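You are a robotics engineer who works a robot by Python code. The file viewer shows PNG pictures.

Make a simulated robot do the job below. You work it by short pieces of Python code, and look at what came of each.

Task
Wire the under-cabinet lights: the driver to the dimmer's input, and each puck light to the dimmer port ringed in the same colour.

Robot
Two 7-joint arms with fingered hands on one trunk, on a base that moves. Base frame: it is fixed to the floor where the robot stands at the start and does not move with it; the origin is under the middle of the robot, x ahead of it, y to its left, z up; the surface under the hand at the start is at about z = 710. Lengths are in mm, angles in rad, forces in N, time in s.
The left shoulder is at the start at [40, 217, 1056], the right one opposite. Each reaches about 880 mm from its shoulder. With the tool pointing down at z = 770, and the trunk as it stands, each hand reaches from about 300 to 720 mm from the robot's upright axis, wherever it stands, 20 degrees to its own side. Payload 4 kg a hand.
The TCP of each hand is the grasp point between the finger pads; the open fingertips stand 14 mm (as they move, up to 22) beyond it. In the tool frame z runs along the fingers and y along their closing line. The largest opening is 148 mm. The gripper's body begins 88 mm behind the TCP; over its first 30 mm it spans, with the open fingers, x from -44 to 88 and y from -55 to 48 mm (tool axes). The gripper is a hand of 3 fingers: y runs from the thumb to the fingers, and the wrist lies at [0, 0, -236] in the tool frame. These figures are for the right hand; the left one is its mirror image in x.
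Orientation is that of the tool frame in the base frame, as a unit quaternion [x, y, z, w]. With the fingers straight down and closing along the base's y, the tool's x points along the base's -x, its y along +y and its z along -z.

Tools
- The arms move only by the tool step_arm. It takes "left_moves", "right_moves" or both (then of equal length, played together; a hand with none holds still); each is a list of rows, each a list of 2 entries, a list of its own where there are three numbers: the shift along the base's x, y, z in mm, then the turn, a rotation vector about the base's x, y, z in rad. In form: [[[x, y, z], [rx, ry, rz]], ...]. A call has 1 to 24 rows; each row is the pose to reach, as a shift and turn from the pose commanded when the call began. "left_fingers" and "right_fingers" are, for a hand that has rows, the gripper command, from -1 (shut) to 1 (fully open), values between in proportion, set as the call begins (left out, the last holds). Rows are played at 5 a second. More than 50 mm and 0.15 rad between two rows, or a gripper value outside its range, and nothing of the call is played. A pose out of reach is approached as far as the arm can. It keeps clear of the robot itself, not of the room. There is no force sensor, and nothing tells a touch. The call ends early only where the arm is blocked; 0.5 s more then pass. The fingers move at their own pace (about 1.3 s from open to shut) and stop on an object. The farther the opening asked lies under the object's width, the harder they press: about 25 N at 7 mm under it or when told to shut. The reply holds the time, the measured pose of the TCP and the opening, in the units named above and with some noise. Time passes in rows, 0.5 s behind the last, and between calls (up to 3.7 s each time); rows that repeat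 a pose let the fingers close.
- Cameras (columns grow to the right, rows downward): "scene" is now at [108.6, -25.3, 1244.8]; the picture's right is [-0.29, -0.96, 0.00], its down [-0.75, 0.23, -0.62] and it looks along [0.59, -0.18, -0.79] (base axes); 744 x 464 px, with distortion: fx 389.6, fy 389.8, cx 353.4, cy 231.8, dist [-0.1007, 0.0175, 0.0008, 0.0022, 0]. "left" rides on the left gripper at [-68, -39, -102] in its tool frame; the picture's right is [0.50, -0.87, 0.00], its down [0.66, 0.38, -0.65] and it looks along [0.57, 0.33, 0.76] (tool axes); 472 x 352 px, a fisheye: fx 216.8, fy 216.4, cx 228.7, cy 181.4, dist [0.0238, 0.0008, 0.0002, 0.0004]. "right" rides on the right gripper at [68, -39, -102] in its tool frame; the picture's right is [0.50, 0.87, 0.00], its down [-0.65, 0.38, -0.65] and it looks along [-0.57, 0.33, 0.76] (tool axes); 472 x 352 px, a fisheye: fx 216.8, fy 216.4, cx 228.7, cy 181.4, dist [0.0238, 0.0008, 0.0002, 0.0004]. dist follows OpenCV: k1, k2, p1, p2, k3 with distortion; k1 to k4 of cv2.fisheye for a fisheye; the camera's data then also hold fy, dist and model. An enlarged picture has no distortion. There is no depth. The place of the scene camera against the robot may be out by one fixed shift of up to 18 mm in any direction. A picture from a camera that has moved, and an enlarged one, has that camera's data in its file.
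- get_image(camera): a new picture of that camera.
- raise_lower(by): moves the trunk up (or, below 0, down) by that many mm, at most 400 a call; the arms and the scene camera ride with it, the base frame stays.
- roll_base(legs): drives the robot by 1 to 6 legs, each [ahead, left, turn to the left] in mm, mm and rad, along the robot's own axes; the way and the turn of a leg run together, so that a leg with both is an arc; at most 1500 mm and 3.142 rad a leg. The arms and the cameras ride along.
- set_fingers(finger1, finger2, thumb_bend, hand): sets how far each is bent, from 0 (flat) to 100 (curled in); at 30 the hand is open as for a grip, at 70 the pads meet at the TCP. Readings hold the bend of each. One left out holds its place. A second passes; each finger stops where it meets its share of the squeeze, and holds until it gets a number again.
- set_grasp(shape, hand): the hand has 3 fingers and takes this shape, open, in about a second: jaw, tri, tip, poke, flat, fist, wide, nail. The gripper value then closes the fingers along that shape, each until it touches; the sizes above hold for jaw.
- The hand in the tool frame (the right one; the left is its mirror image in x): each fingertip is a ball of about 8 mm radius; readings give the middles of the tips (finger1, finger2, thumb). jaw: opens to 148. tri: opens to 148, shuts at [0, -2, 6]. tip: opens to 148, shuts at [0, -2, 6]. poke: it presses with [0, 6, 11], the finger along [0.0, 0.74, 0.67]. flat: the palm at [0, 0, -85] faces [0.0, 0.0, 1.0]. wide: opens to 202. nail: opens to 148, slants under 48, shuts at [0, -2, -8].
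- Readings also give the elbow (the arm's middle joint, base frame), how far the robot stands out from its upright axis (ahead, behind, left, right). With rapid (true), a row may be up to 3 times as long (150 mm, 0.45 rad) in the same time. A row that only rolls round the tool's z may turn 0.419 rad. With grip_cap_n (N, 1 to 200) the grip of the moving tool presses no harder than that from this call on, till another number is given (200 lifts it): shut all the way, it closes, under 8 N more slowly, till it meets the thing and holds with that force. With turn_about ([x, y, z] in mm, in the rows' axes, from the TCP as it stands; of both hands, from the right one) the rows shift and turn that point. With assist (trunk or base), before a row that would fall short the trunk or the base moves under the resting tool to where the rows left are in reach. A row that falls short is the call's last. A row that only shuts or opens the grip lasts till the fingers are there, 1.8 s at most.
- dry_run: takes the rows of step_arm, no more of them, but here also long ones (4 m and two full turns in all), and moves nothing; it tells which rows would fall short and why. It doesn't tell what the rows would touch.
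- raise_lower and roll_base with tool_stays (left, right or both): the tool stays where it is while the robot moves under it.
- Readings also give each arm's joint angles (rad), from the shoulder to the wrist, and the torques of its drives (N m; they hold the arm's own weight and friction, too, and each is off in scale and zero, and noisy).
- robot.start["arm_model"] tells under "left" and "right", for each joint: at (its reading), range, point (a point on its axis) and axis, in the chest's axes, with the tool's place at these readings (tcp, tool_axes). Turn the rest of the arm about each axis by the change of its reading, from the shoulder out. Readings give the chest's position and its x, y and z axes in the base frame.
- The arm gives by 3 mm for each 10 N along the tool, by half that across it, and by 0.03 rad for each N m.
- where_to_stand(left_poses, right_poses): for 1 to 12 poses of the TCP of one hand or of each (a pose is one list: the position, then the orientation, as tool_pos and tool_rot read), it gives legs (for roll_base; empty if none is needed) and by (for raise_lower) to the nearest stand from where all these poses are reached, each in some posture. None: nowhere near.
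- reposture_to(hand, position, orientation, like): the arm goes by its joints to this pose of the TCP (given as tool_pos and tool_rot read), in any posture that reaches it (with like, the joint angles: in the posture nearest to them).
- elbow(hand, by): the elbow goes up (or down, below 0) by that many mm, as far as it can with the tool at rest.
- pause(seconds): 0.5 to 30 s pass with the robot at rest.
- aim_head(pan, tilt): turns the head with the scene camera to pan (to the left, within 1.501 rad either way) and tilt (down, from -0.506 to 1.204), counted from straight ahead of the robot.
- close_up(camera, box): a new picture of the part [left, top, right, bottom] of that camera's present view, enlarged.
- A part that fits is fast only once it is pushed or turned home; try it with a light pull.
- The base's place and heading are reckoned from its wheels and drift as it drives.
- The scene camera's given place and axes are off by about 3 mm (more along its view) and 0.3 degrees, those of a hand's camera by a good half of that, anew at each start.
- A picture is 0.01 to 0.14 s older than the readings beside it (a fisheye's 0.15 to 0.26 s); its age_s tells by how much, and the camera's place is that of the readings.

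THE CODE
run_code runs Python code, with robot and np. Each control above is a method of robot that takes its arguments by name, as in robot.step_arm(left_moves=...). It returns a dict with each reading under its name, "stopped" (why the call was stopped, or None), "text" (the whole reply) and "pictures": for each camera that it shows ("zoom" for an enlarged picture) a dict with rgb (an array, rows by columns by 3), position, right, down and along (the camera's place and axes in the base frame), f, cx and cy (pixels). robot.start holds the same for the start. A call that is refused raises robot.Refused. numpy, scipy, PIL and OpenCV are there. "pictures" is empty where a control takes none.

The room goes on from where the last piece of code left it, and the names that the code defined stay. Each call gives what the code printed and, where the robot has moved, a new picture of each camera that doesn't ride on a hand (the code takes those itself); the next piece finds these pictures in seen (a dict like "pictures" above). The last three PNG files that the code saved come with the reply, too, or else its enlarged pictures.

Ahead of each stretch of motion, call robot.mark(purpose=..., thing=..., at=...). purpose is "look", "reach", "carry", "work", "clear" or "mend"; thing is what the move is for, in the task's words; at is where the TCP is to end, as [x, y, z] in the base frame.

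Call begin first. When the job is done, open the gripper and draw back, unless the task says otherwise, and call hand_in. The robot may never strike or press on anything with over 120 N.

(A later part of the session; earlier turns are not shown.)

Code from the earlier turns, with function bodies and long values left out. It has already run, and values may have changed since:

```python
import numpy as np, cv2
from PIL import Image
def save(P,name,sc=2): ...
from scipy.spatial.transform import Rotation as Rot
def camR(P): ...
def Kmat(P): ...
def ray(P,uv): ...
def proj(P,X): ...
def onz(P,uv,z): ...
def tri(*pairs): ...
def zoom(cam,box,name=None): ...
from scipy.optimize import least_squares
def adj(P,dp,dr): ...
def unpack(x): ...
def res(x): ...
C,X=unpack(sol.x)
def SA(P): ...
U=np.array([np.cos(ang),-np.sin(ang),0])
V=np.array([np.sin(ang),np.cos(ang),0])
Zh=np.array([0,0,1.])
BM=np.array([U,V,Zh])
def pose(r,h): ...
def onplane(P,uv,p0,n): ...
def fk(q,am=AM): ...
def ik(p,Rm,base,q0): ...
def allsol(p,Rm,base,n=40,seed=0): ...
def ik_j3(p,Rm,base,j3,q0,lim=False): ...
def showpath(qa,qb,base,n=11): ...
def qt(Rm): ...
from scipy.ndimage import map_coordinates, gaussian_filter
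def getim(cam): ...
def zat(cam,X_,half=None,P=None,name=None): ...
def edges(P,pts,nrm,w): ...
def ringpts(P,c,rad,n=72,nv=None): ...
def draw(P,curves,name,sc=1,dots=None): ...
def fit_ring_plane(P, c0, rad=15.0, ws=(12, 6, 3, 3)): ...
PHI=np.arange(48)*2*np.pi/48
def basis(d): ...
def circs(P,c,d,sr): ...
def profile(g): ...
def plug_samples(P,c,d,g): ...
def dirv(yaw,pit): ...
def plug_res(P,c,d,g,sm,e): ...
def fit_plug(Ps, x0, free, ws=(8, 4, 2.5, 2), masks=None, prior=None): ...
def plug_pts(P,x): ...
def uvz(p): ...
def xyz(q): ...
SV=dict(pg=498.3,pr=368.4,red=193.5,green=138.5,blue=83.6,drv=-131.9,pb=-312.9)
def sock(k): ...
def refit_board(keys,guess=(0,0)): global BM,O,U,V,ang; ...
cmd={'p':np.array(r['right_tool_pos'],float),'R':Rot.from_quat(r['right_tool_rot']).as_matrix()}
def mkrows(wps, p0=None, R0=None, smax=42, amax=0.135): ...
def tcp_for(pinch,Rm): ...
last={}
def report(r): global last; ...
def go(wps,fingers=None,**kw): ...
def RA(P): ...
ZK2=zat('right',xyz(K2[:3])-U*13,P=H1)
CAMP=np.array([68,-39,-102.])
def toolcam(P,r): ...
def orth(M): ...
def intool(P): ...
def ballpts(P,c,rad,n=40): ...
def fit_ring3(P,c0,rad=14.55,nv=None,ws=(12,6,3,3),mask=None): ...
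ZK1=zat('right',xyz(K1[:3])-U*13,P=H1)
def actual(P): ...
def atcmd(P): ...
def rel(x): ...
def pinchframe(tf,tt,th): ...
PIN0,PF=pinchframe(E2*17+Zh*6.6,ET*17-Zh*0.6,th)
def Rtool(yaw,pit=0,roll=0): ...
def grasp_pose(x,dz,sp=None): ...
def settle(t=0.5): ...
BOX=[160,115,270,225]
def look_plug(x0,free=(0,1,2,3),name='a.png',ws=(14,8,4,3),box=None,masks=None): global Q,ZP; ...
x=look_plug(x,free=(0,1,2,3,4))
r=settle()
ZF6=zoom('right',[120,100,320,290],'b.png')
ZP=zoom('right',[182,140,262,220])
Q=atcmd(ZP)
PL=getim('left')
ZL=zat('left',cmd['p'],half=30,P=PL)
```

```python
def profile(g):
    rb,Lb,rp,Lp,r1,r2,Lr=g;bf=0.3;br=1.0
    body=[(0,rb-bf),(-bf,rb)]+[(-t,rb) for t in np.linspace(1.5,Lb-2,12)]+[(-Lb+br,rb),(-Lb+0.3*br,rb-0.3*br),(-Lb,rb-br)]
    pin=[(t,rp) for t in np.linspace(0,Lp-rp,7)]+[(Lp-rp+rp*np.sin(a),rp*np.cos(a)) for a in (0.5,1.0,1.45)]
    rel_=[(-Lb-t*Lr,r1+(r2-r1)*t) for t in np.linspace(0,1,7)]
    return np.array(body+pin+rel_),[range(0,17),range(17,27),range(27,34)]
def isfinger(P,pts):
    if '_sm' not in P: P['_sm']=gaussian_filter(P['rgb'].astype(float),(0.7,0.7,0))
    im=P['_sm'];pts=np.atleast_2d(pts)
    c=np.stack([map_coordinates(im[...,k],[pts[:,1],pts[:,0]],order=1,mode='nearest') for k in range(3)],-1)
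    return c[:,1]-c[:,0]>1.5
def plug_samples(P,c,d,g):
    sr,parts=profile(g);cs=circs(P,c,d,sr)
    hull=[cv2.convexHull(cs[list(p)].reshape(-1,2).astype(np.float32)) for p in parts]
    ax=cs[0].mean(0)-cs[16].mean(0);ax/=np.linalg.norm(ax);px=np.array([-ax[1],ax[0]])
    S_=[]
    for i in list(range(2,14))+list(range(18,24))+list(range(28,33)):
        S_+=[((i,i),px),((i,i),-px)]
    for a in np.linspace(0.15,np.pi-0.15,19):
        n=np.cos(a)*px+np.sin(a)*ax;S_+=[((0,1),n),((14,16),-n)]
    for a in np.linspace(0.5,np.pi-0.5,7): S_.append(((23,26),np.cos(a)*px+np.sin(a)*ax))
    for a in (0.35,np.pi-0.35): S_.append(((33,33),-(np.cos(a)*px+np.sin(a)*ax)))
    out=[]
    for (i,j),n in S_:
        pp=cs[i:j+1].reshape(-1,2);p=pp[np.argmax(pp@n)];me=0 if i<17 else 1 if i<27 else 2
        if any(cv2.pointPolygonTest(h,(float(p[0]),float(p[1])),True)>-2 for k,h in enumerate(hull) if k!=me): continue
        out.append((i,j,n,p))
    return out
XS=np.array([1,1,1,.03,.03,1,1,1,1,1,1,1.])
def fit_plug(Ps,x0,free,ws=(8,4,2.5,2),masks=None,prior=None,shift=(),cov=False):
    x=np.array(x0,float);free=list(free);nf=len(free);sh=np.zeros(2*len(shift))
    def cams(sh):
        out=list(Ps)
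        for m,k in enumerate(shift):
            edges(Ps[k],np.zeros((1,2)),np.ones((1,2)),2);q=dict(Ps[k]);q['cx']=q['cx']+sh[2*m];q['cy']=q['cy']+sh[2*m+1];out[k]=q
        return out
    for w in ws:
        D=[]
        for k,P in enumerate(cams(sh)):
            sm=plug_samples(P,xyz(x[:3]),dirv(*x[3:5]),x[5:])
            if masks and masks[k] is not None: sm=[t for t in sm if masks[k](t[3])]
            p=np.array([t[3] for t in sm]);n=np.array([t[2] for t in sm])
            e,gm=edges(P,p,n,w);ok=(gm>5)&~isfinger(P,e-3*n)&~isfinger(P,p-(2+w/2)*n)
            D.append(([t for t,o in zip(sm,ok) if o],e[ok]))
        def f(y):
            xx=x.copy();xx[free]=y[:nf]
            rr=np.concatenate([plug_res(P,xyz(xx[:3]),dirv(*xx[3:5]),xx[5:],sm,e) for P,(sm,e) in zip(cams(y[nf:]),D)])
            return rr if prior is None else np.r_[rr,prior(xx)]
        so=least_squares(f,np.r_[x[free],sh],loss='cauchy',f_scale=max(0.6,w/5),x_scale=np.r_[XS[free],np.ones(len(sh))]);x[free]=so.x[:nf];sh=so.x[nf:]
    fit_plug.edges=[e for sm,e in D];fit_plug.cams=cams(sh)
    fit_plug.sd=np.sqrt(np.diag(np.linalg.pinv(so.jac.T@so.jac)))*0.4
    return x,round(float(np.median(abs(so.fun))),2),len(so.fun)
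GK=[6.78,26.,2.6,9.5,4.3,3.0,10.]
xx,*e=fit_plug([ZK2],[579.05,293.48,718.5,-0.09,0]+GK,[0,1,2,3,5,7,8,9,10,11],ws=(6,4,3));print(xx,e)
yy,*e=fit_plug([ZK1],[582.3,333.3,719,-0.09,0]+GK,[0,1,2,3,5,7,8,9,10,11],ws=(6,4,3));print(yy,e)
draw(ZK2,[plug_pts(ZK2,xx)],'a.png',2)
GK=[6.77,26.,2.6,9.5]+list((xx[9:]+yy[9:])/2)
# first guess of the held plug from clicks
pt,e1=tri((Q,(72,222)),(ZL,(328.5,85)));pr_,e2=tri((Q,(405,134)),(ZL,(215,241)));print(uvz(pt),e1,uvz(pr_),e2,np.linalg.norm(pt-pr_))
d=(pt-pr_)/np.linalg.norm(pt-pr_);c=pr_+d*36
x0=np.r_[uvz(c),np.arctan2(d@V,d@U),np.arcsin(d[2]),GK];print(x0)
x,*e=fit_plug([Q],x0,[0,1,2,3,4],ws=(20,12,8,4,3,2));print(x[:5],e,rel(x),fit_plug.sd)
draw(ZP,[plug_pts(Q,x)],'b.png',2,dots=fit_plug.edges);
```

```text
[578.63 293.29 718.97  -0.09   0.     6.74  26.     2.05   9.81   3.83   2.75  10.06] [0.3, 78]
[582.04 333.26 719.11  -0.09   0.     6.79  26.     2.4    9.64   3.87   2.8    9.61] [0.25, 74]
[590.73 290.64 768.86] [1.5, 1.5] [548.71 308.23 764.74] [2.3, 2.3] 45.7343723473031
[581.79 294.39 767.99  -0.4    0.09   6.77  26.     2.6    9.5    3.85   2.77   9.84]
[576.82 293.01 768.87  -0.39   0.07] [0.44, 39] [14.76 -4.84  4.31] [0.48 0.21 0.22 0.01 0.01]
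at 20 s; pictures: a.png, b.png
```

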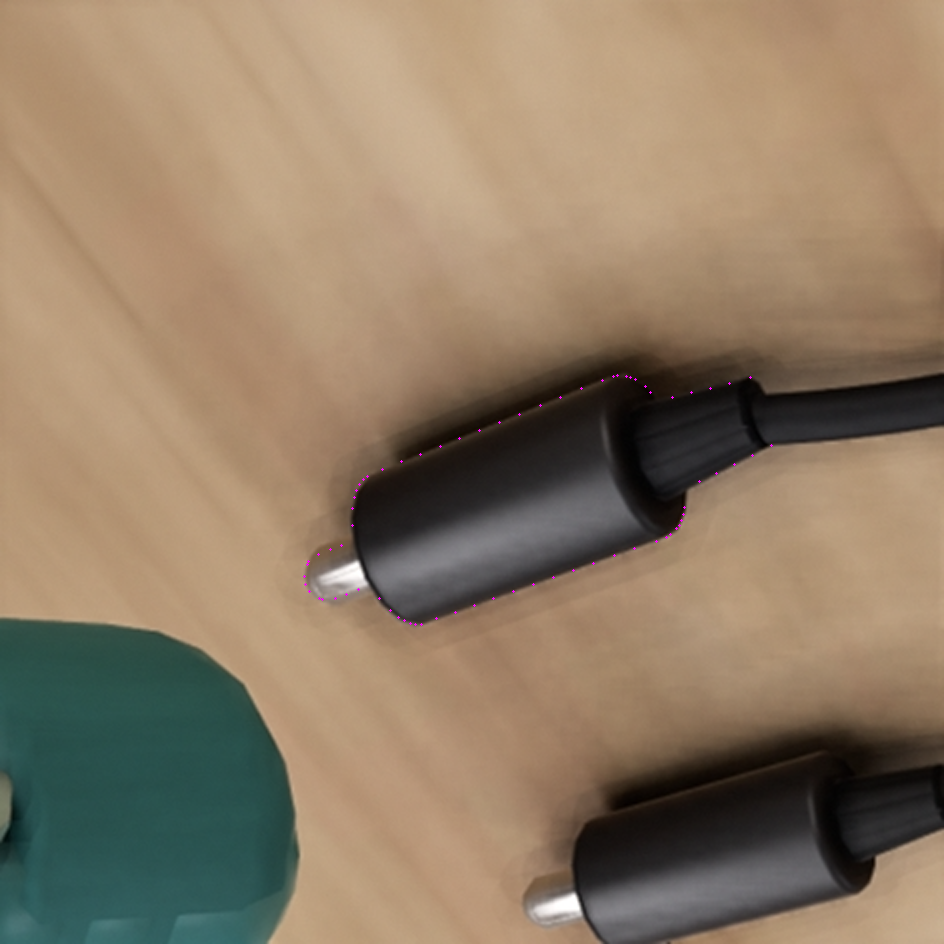

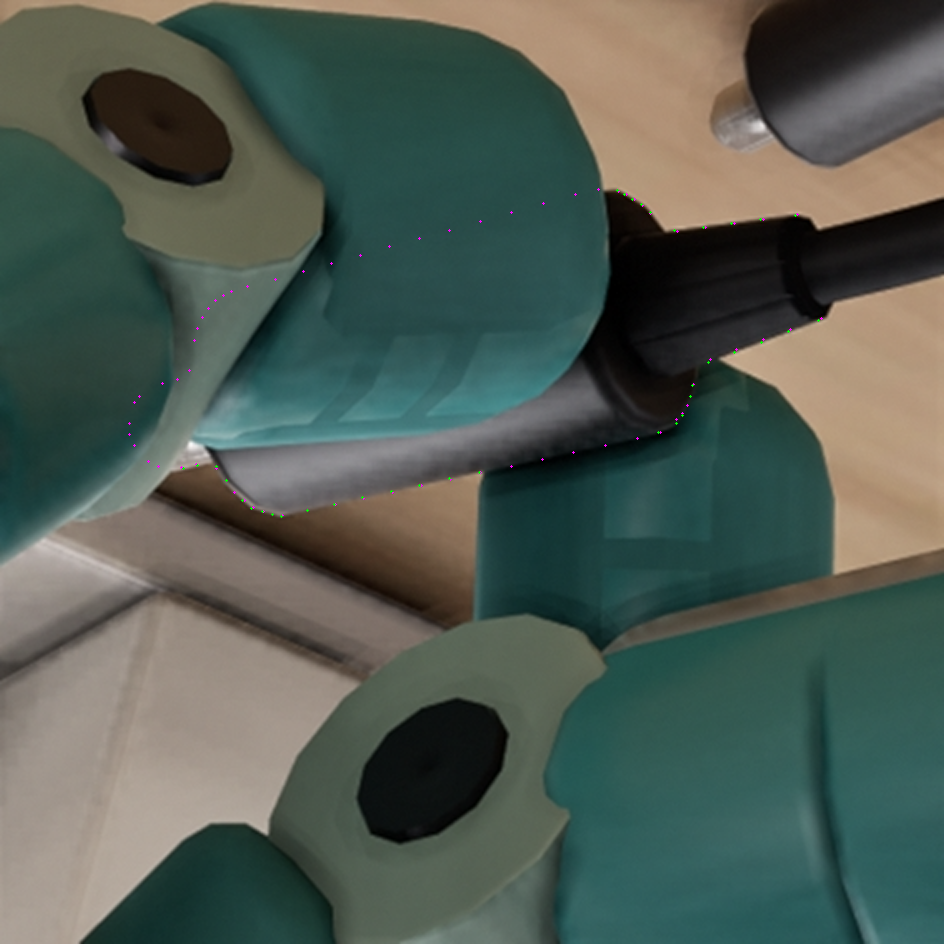

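```python
Q6=atcmd(ZF6)
k1,*e=fit_plug([Q6],np.r_[582.2,333.3,718.9,-0.09,0,GK],[0,1,3],ws=(8,5,3,2));print('K1 right',k1[:5],e)
k1l,*e=fit_plug([ZL],np.r_[uvz(onz(ZL,(145,176),718.9)),-0.09,0,GK],[0,1,3],ws=(8,5,3,2));print('K1 left',k1l[:5],e)
ZL2=dict(ZL);ZL2['position']=ZL['position']+xyz(k1[:3])-xyz(k1l[:3])
pt,e1=tri((Q,proj(Q,xyz(x[:3])+dirv(*x[3:5])*9.5)),(ZL2,(328.5,85)));pr_,e2=tri((Q,proj(Q,xyz(x[:3])-dirv(*x[3:5])*35.8)),(ZL2,(215,241)))
print(uvz(pt),e1,uvz(xyz(x[:3])+dirv(*x[3:5])*9.5));print(uvz(pr_),e2,uvz(xyz(x[:3])-dirv(*x[3:5])*35.8))
draw(ZL,[plug_pts(ZL2,x),plug_pts(ZL2,k1)],'a.png',2)
def hold_from(x):
    return cmd['R'].T@(xyz(x[:3])-cmd['p']),cmd['R'].T@dirv(*x[3:5])
hc,hd=hold_from(x);print(hc,hd)
def plugframe(hc,hd):
    l=PF[:,1]-hd*(hd@PF[:,1]);l/=np.linalg.norm(l);return np.array([hd,l,np.cross(hd,l)]).T
HF=plugframe(hc,hd)
T=intool(ZP);j3=onplane(T,(78.5,62),np.array([9.5,0,0.]),np.array([1.,0,0]));j3[0]=0
T=intool(ZF6);j2=onplane(T,(72,187),np.array([13,0,0.]),np.array([1.,0,0]));j2[0]=0
for nm,p in [('f1',last['right_fingertips'][0]),('f2',last['right_fingertips'][1]),('th',last['right_fingertips'][2]),('th j3',j3),('th j2',j2),('cam',CAMP)]: print(nm,np.array(p),(np.array(p)-hc)@HF)
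```

```text
K1 right [583.36 332.31 718.9   -0.09   0.  ] [0.17, 67]
K1 left [588.29 330.59 718.9   -0.08   0.  ] [0.15, 84]
[587.1  290.09 768.57] [0.2, 0.2] [585.58 289.39 769.57]
[545.62 307.96 764.81] [0.0, 0.0] [543.83 306.66 766.27]
[-20.25  -7.66  12.06] [-0.83 -0.5   0.27]
f1 [-18.3 -10.6 -44.6] [-15.28 -16.18  52.22]
f2 [-12.1  12.4  10.7] [-17.05  13.41  -0.19]
th [ 0.3 -8.4  3.5] [-18.89 -11.76   0.92]
th j3 [  0.   -24.58 -11.43] [-14.59 -29.    13.93]
th j2 [  0.   -43.01 -46.24] [-14.74 -52.79  45.32]
cam [  68.  -39. -102.] [-87.78 -92.31  74.52]
at 20 s; pictures: a.png
```

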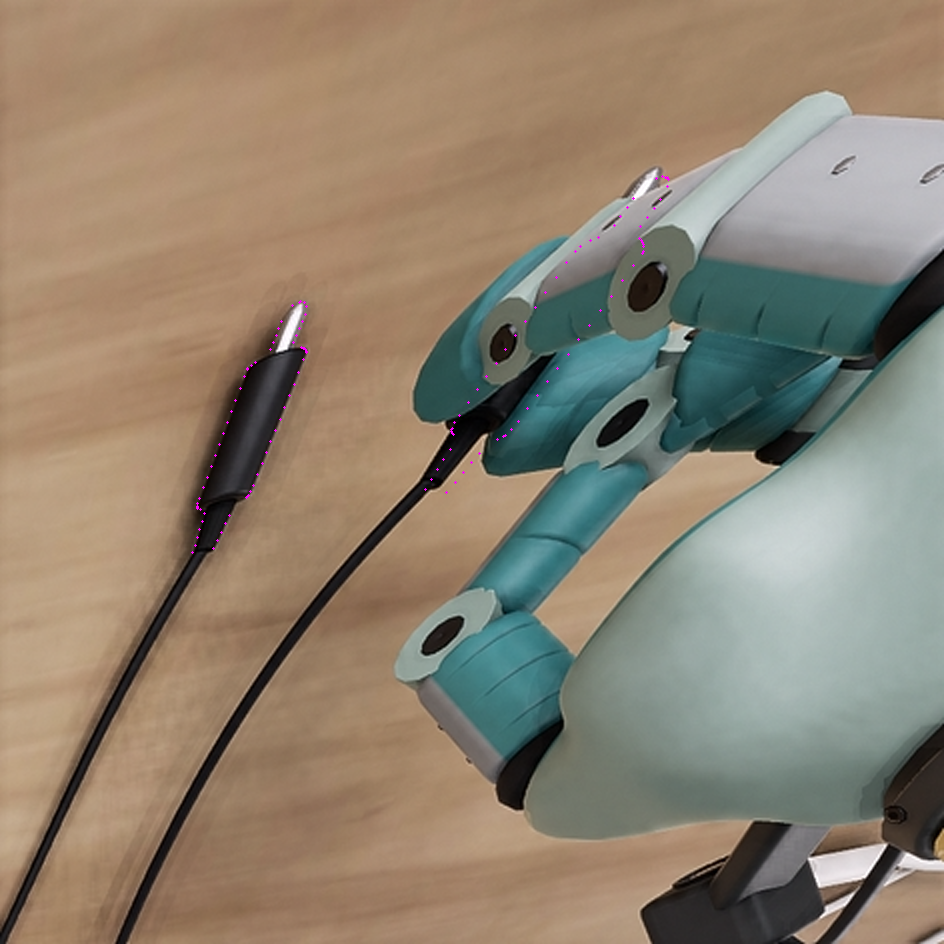

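```python
from scipy.spatial.transform import Slerp
def bez(ctrl,R1,n=None,p0=None,R0=None,vmax=44,wmax=0.13,r0=0.,r1=1.):
    # eased Bezier path from the commanded pose; one waypoint per row
    p0=cmd['p'] if p0 is None else p0;R0=cmd['R'] if R0 is None else R0
    Pc=np.array([p0]+list(ctrl));t=np.linspace(0,1,400)
    from scipy.special import comb
    m=len(Pc)-1;B=np.stack([comb(m,i)*t**i*(1-t)**(m-i) for i in range(m+1)],1)@Pc
    L=np.r_[0,np.cumsum(np.linalg.norm(np.diff(B,axis=0),axis=1))];rv=Rot.from_matrix(R1@R0.T).as_rotvec()
    for n in range(2,40):
        v=np.minimum(np.minimum(np.arange(n)+.7,n-np.arange(n)-.4),2.2);s_=np.r_[0,np.cumsum(v)]/v.sum()
        a_=np.clip((s_-r0)/(r1-r0),0,1)
        if np.diff(s_).max()*L[-1]<=vmax and np.diff(a_).max()*np.linalg.norm(rv)<=wmax: break
    return [(np.array([np.interp(si*L[-1],L,B[:,k]) for k in range(3)]),Rot.from_rotvec(rv*ai).as_matrix()@R0,49) for si,ai in zip(s_[1:],a_[1:])]
ROLL=np.radians(10)
def ins_pose(hole,gap,Lp,dv=0,dz=0,roll=None):
    # pose with the held plug along U and its pin tip 'gap' mm before the hole
    Rm=Rot.from_rotvec(-U*(ROLL if roll is None else roll)).as_matrix()@BM.T@HF.T
    c=hole-U*(gap+Lp)+V*dv+Zh*dz
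    return c-Rm@hc,Rm
HOFF=np.array([-2.0,0.5,-1.2])   # the hand camera's view of the sockets minus the scene's
hole=sock('in')+HOFF@BM
p1,R1=ins_pose(hole,30,9.5,dz=30);print(uvz(p1),uvz(p1+R1@[0,0,-236]),(R1@j2-R1@hc)@BM.T)
wp=bez([cmd['p']+Zh*110,p1+Zh*90-U*50,p1],R1);print(len(wp))
pe,Re=ins_pose(hole,-9.5,9.5)
print(robot.dry_run(right_moves=mkrows(wp+[(pe,Re)],amax=0.149))['text'])
for gap,dz in [(30,30),(20,20),(6,0),(0,0)]:
    p_,R_=ins_pose(hole,gap,9.5,dz=dz);print(gap,dz,proj(intool(ZF6),R_.T@(hole-p_)))
```

```text
[638.25  18.87 800.08] [ 575.23    4.92 1027.08] [-14.74 -44.12  53.8 ]
11
every row is in reach
right fingertips at the last pose, as now bent (base frame): [[641.0, -236.0, 818.0], [647.0, -218.0, 761.0], [636.0, -239.0, 767.0]]
30 30 [155.2  149.59]
20 20 [164.56 161.19]
6 0 [174.55 192.74]
0 0 [187.4  189.54]
at 20 s; pictures: scene
```

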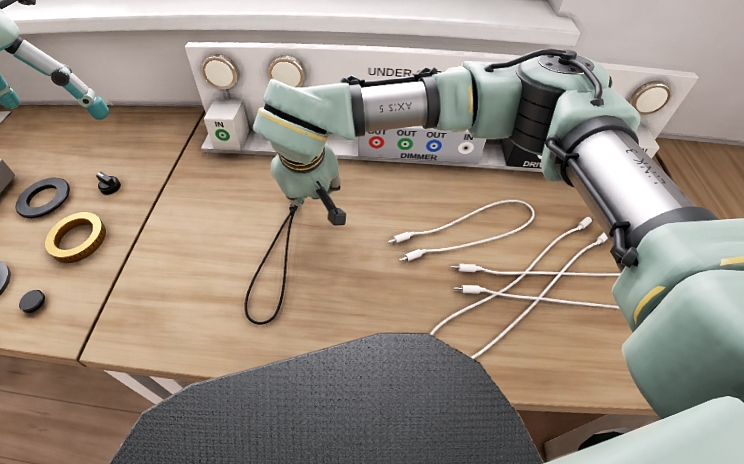

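```python
T=intool(ZF6);ims=[]
for gap,dv,dz in [(25,-12,0),(12,0,0),(3,0,0),(25,35,20)]:
    p_,R_=ins_pose(hole,gap,9.5,dv=dv,dz=dz);cs=[]
    for k in ('in','blue','green','red'):
        h=sock(k)+HOFF@BM;X_=h+14.6*(np.cos(PHI)[:,None]*V+np.sin(PHI)[:,None]*Zh)
        cs.append(proj(T,(X_-p_)@R_))
    ims.append(draw(ZF6,cs,None))
Image.fromarray(np.vstack([np.hstack(ims[:2]),np.hstack(ims[2:])])).save('a.png')
```

```text
at 20 s; pictures: a.png
```

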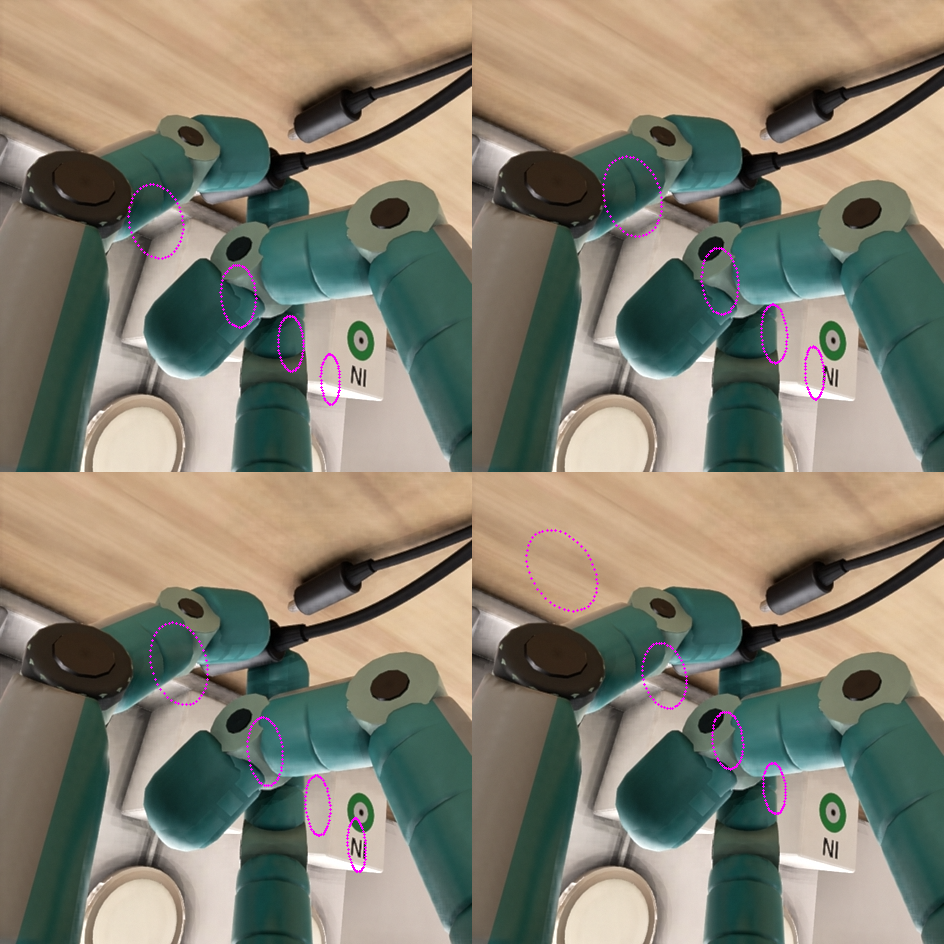

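```python
p1,R1=ins_pose(hole,25,9.5,dv=35,dz=20)
wp=bez([cmd['p']+Zh*110,p1+Zh*90-U*50+V*40,p1],R1);print(len(wp))
robot.mark(purpose='carry',thing='black driver cable, first plug, to the dimmer input',at=[float(v) for v in pe])
r=go(wp,amax=0.149);r=settle()
RR_=14.6
def held_x(G):
    d=cmd['R']@hd;return np.r_[uvz(cmd['p']+cmd['R']@hc),np.arctan2(d@V,d@U),np.arcsin(d[2]),G]
def look_held(G,name='a.png',ws=(10,6,4,3,2),box=[182,140,262,220],prior=None):
    global ZP,Q
    ZP=zoom('right',box);Q=atcmd(ZP);x0=held_x(G)
    x,*e=fit_plug([Q],x0,[0,1,2,3,4],ws=ws,prior=prior);print('held',x[:5],'change',(x-x0)[:3],np.degrees(x-x0)[3:5],e,'sd',fit_plug.sd)
    draw(ZP,[plug_pts(Q,x)],name,2,dots=fit_plug.edges);return x
def look_ring(h,name='b.png',half=40,ws=(14,8,4,3,2),search=True):
    global ZR,QR
    P=atcmd(getim('right'));ZR=zat('right',h,half=half,P=P);QR=atcmd(ZR);best=None
    for dv in ((0,-3,3) if search else (0,)):
        for dz in ((0,-3,3) if search else (0,)):
            c,e,n=fit_ring3(QR,h+dv*V+dz*Zh,RR_,ws=ws,mask=lambda p:~isfinger(QR,p) if look_ring.mask else np.ones(len(p),bool))
            if np.linalg.norm(c-h)<12 and (best is None or n>best[2]): best=(c,e,n)
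            if best and best[2]>=68: break
        if best and best[2]>=68: break
    c=best[0];print('ring',uvz(c),'change',(c-h)@BM.T,best[1:])
    draw(ZR,[ringpts(QR,c,RR_)[0]],name,2);return c
look_ring.mask=False
x=look_held(GK)
hole1=look_ring(hole)
```

```text
10
t 23.5 stopped None | tcp uvz [642.6   56.79 789.  ] meas-cmd [-0.65  2.92 -1.08] rot err mrad [ 2.83 -0.66 -6.32]
  bend [100.0, 64.0, 70.0] w 37.2 tips [[-18.3, -10.6, -44.6], [-12.1, 12.4, 10.7], [0.3, -8.4, 3.5]]
  q [1.497, 0.965, -1.599, 1.742, -2.332, 1.583, 1.77] tq [24.0, 0.78, 6.1, -0.45, -0.21, -0.02, 0.18] elbow [ 436.02 -201.28 1041.3 ] chest z 1058.4
t 24.0 stopped None | tcp uvz [642.66  56.92 789.4 ] meas-cmd [-0.59  3.05 -0.68] rot err mrad [ 2.83 -0.66 -6.32]
  bend [100.0, 64.0, 70.0] w 37.2 tips [[-18.3, -10.6, -44.6], [-12.1, 12.4, 10.7], [0.3, -8.4, 3.5]]
  q [1.499, 0.965, -1.599, 1.742, -2.332, 1.583, 1.768] tq [24.35, 0.77, 6.7, -0.07, -0.1, -0.22, 0.14] elbow [ 437.75 -199.94 1044.1 ] chest z 1058.4
held [666.45  57.59 785.38   0.02  -0.  ] change [-0.55 -0.51  0.98] [ 1.33 -0.22] [0.22, 36] sd [0.19 0.16 0.15 0.01 0.01]
ring [701.02  20.14 766.12] change [-0.48 -2.96  1.72] (0.24, 66)
at 24 s; pictures: scene, a.png, b.png
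```

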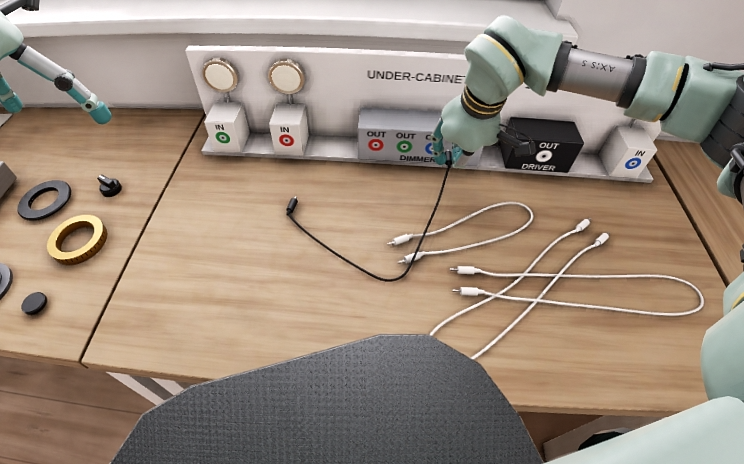

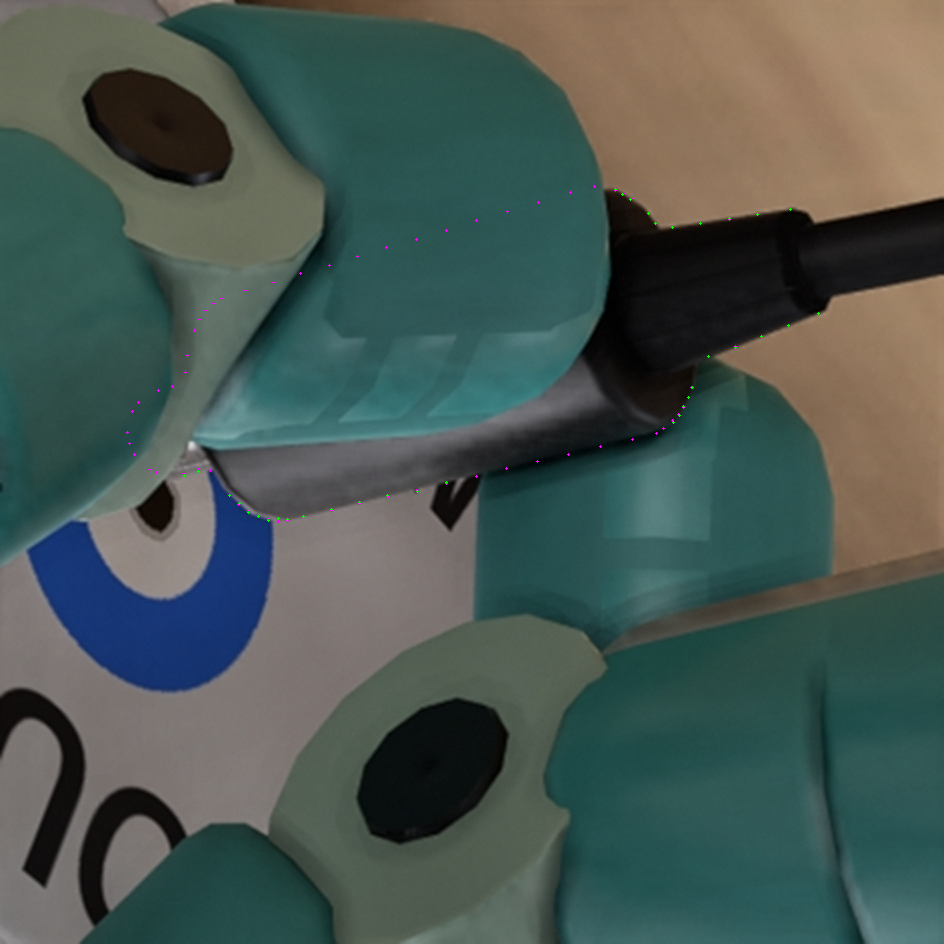

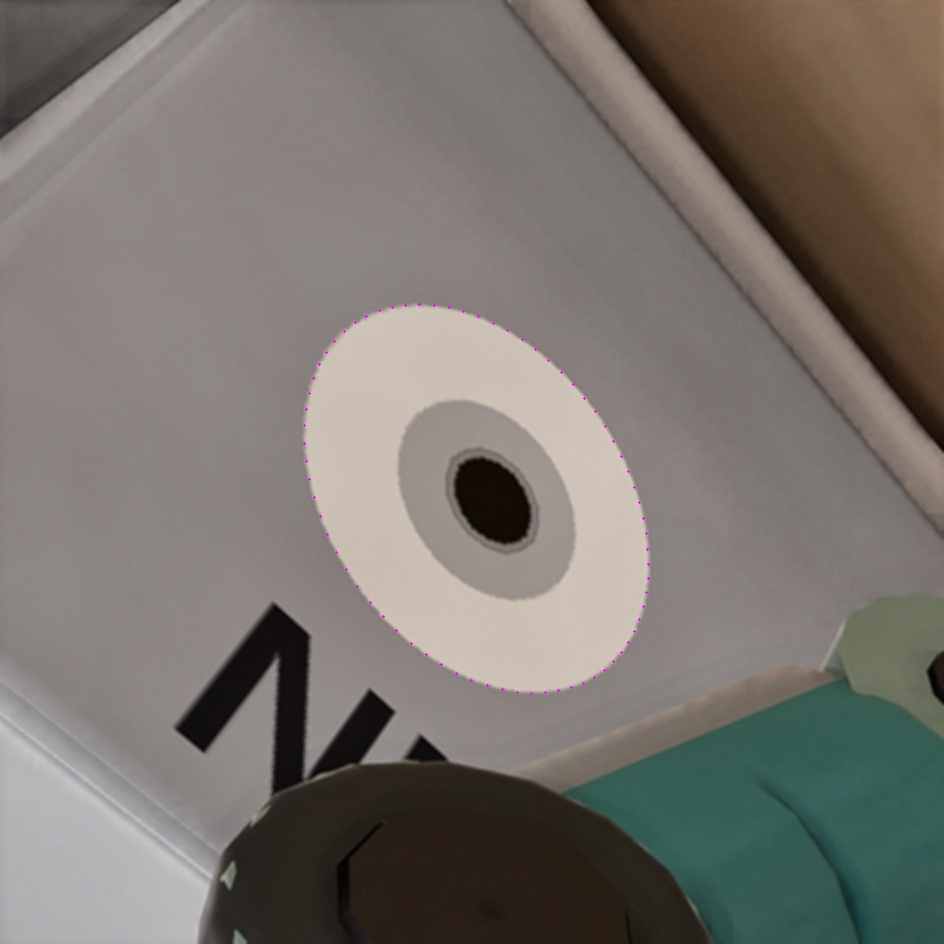

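```python
ZS_=zat('scene',xyz([675,65,780])-C['s'][0],half=50)
QS=SA(ZS_)
# anchor the scene view on a ring that it shows, placed from the hand camera's measure
hg=hole1+V*(SV['green']-SV['in'])
c,rad,e=fit_ring_plane(QS,sock('green'),14.6,ws=(6,4,3));print(uvz(c),rad,e)
QS=dict(QS);QS['position']=QS['position']+hg-c
draw(ZS_,[plug_pts(QS,x),ringpts(QS,hg,14.6)[0]],'a.png',2);save(ZS_,'b.png')
```

```text
[703.5  138.91 765.57] 14.594285619305849 0.06277766655820813
at 24 s; pictures: a.png, b.png
```

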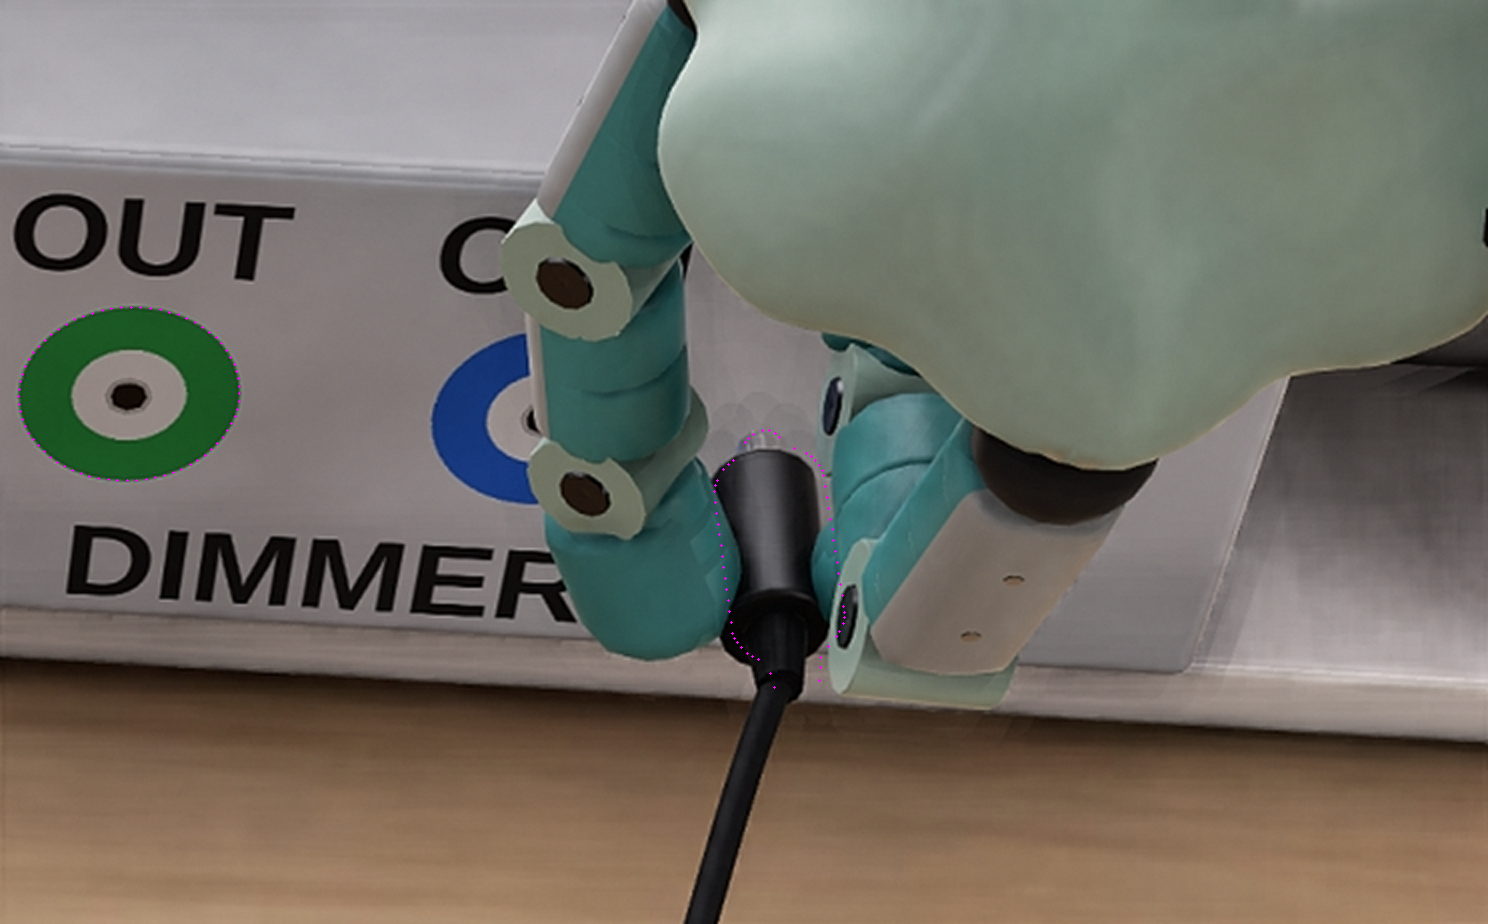

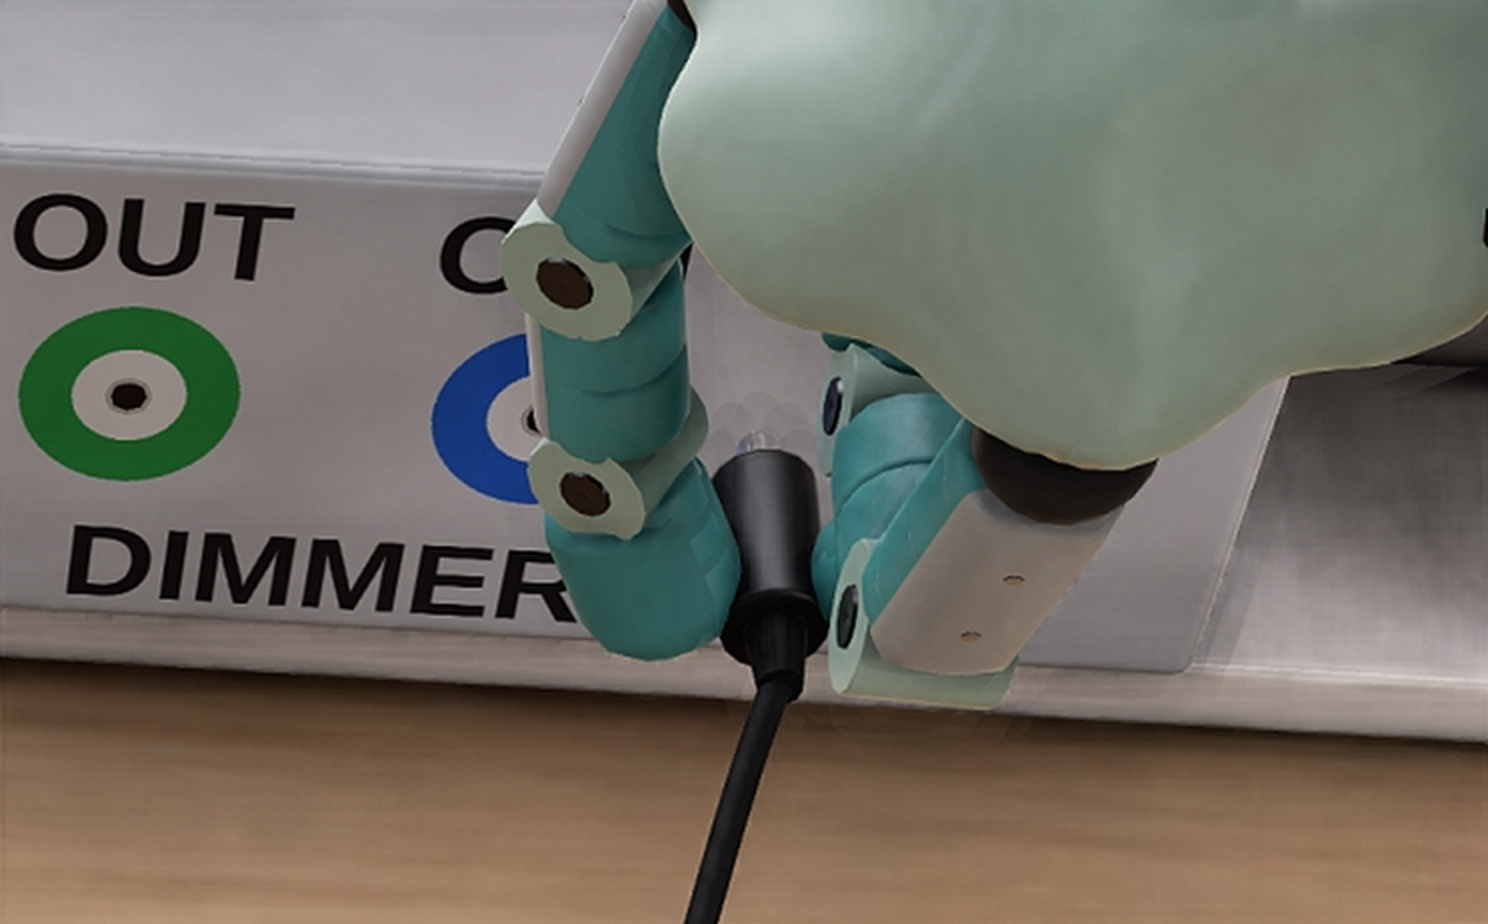

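```python
x0=x.copy();x0[1]+=0.9;x0[3]-=0.04;x0[0]+=0.8;x0[2]-=0.8
xj,*e=fit_plug([Q,QS],x0,[0,1,2,3,4],ws=(8,5,3,2,2));print(xj[:3],np.degrees(xj[3:5]),e,fit_plug.sd)
draw(ZP,[plug_pts(Q,xj)],'a.png',2,dots=fit_plug.edges[:1]);draw(ZS_,[plug_pts(QS,xj)],'b.png',2,dots=fit_plug.edges[1:])
hc,hd=hold_from(xj);HF=plugframe(hc,hd);print(hc,hd)
for nm,p in [('f2',last['right_fingertips'][1]),('th',last['right_fingertips'][2]),('th j3',j3),('th j2',j2)]: print(nm,(np.array(p)-hc)@HF)
```

```text
[667.23  58.45 784.44] [0.25 1.12] [0.34, 77] [0.03 0.03 0.03 0.   0.  ]
[-20.63  -7.47  12.1 ] [-0.83 -0.49  0.25]
f2 [-17.28  13.08   0.07]
th [-19.11 -12.09   1.19]
th j3 [-14.57 -29.34  14.1 ]
th j2 [-14.1  -53.16  45.46]
at 24 s; pictures: a.png, b.png
```

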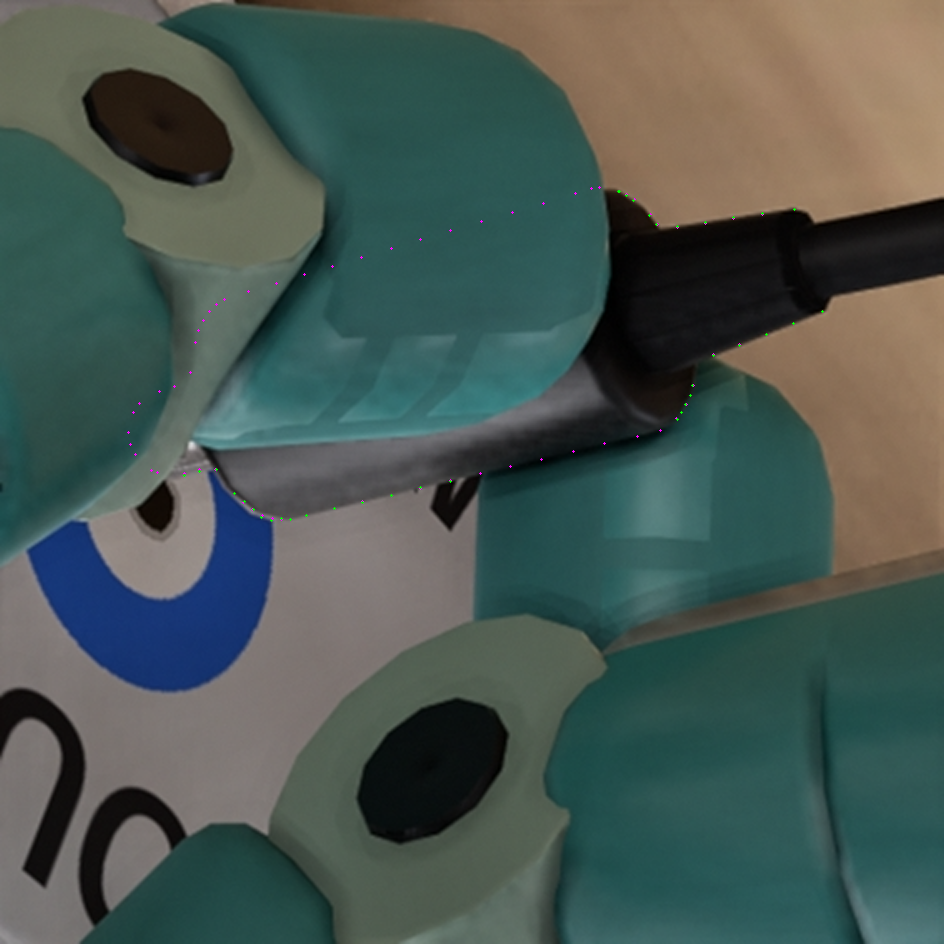

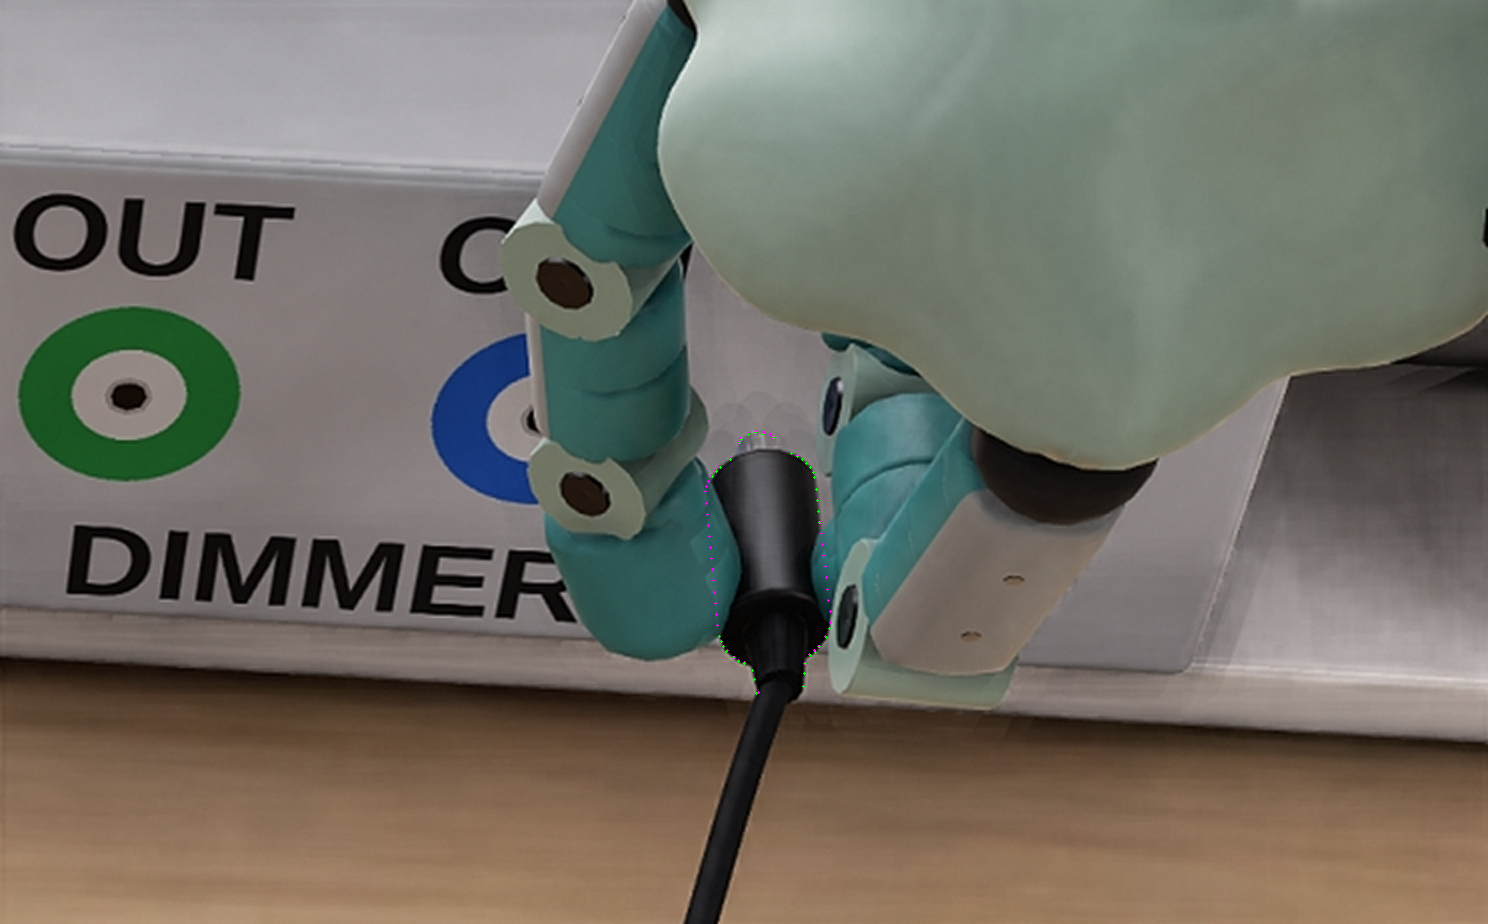

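```python
p2,R2=ins_pose(hole1,3,9.5)
wp=bez([p2-U*16,p2],R2,vmax=16);print(len(wp))
r=go(wp,amax=0.149);r=settle()
def ringmask(P,x):
    sr,parts=profile(x[5:]);cs=circs(P,xyz(x[:3]),dirv(*x[3:5]),sr)
    hs=[cv2.convexHull(cs[list(p)].reshape(-1,2).astype(np.float32)) for p in parts]
    def m(p):
        ok=~isfinger(P,p)
        for dx,dy in ((4,0),(-4,0),(0,4),(0,-4)): ok&=~isfinger(P,p+[dx,dy])
        return ok&np.array([all(cv2.pointPolygonTest(h,(float(a),float(b)),True)<-4 for h in hs) for a,b in p])
    return m
def fit_ring_multi(Ps,h,masks,ws=(8,5,3,2),fixed_u=True,rads=(14.6,)):
    x=np.zeros(3);fr=[1,2] if fixed_u else [0,1,2]
    for w in ws:
        D=[]
        for P,m in zip(Ps,masks):
            for rad in rads:
                p,nr=ringpts(P,h+x@BM,rad,n=120);e,g=edges(P,p,nr,w);ok=(g>8)&m(p);D.append((P,rad,e,nr,ok))
        def f(y):
            xx=x.copy();xx[fr]=y
            return np.concatenate([((ringpts(P,h+xx@BM,rad,n=120)[0]-e)*nr).sum(1)[ok] for P,rad,e,nr,ok in D])
        so=least_squares(f,x[fr],loss='cauchy',f_scale=max(0.5,w/5));x[fr]=so.x
    fit_ring_multi.e=[e[ok] for P,rad,e,nr,ok in D]
    return h+x@BM,round(float(np.median(abs(so.fun))),2),len(so.fun)
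def check(key,hole,G,anchor=None,soff=None,hbox=[172,140,262,230],ringfit=True):
    # hole and held plug in the commanded frame, from the hand camera and the scene camera
    global ZP,Q,ZS_,QS
    ZP=zoom('right',hbox);Q=atcmd(ZP);x0=held_x(G)
    h=hole
    if ringfit:
        h,*e=fit_ring_multi([Q],hole,[ringmask(Q,x0)]);print('ring by hand cam',(h-hole)@BM.T,e)
    eh=fit_ring_multi.e if ringfit else []
    anchor=anchor or key;ha=h+V*(SV[anchor]-SV[key])
    mid=(sock(key)+sock(anchor))/2-U*12
    ZS_=zat('scene',mid-C['s'][0],half=50);QS=SA(ZS_)
    Qa=dict(QS);Qa['position']=QS['position']+ha-sock(anchor)
    c,*e=fit_ring_multi([Qa],ha,[ringmask(Qa,x0)],ws=(6,4,3,2));print('ring by scene',(c-ha)@BM.T,e)
    QS=dict(Qa);QS['position']=Qa['position']+ha-c
    x,*e=fit_plug([Q,QS],x0,[0,1,2,3,4],ws=(8,5,3,2,2))
    tip=xyz(x[:3])+dirv(*x[3:5])*G[3]
    print('plug change',(x-x0)[:3],'yaw,pitch deg',np.degrees(x[3:5]),e,[len(t) for t in fit_plug.edges]);print('TIP - HOLE',(tip-h)@BM.T,' FRONT - HOLE',(xyz(x[:3])-h)@BM.T)
    a=draw(ZP,[plug_pts(Q,x),ringpts(Q,h,14.6)[0]],'a.png',2,dots=fit_plug.edges[:1]+eh)
    draw(ZS_,[plug_pts(QS,x),ringpts(QS,h,14.6)[0],ringpts(QS,ha,14.6)[0]],'b.png',2,dots=fit_plug.edges[1:])
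    return h,x
hole2,x=check('in',hole1,GK,anchor='blue')
```

```text
6
t 25.7 stopped None | tcp uvz [664.47  16.96 770.2 ] meas-cmd [-0.17  1.3  -2.03] rot err mrad [ 0.16 -3.17 -1.84]
  bend [100.0, 64.0, 70.0] w 37.2 tips [[-18.3, -10.6, -44.6], [-12.1, 12.4, 10.7], [0.3, -8.4, 3.5]]
  q [1.456, 1.007, -1.587, 1.627, -2.274, 1.513, 1.644] tq [23.09, 0.99, 6.85, -0.46, -0.2, -0.32, 0.17] elbow [ 429.1  -210.08 1035.6 ] chest z 1058.4
t 26.2 stopped None | tcp uvz [664.56  17.   769.8 ] meas-cmd [-0.08  1.34 -2.43] rot err mrad [-1.63 -4.05 -2.09]
  bend [100.0, 64.0, 70.0] w 37.2 tips [[-18.3, -10.6, -44.6], [-12.1, 12.4, 10.7], [0.3, -8.4, 3.5]]
  q [1.456, 1.005, -1.588, 1.627, -2.274, 1.513, 1.644] tq [22.99, 1.01, 6.57, 0.18, -0.04, -0.17, 0.2] elbow [ 429.1  -210.08 1035.6 ] chest z 1058.4
ring by hand cam [0.   0.42 0.23] [0.24, 44]
numpy/_core/fromnumeric.py:3860: RuntimeWarning: Mean of empty slice.
  return _methods._mean(a, axis=axis, dtype=dtype,
numpy/_core/_methods.py:144: RuntimeWarning: invalid value encountered in scalar divide
  ret = ret.dtype.type(ret / rcount)
ring by scene [0. 0. 0.] [nan, 0]
plug change [ 0.52  0.79 -0.61] yaw,pitch deg [0.18 0.44] [0.38, 76] [38, 38]
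TIP - HOLE [-2.48  0.4  -0.76]  FRONT - HOLE [-11.98   0.37  -0.84]
at 26 s; pictures: scene, a.png, b.png
```

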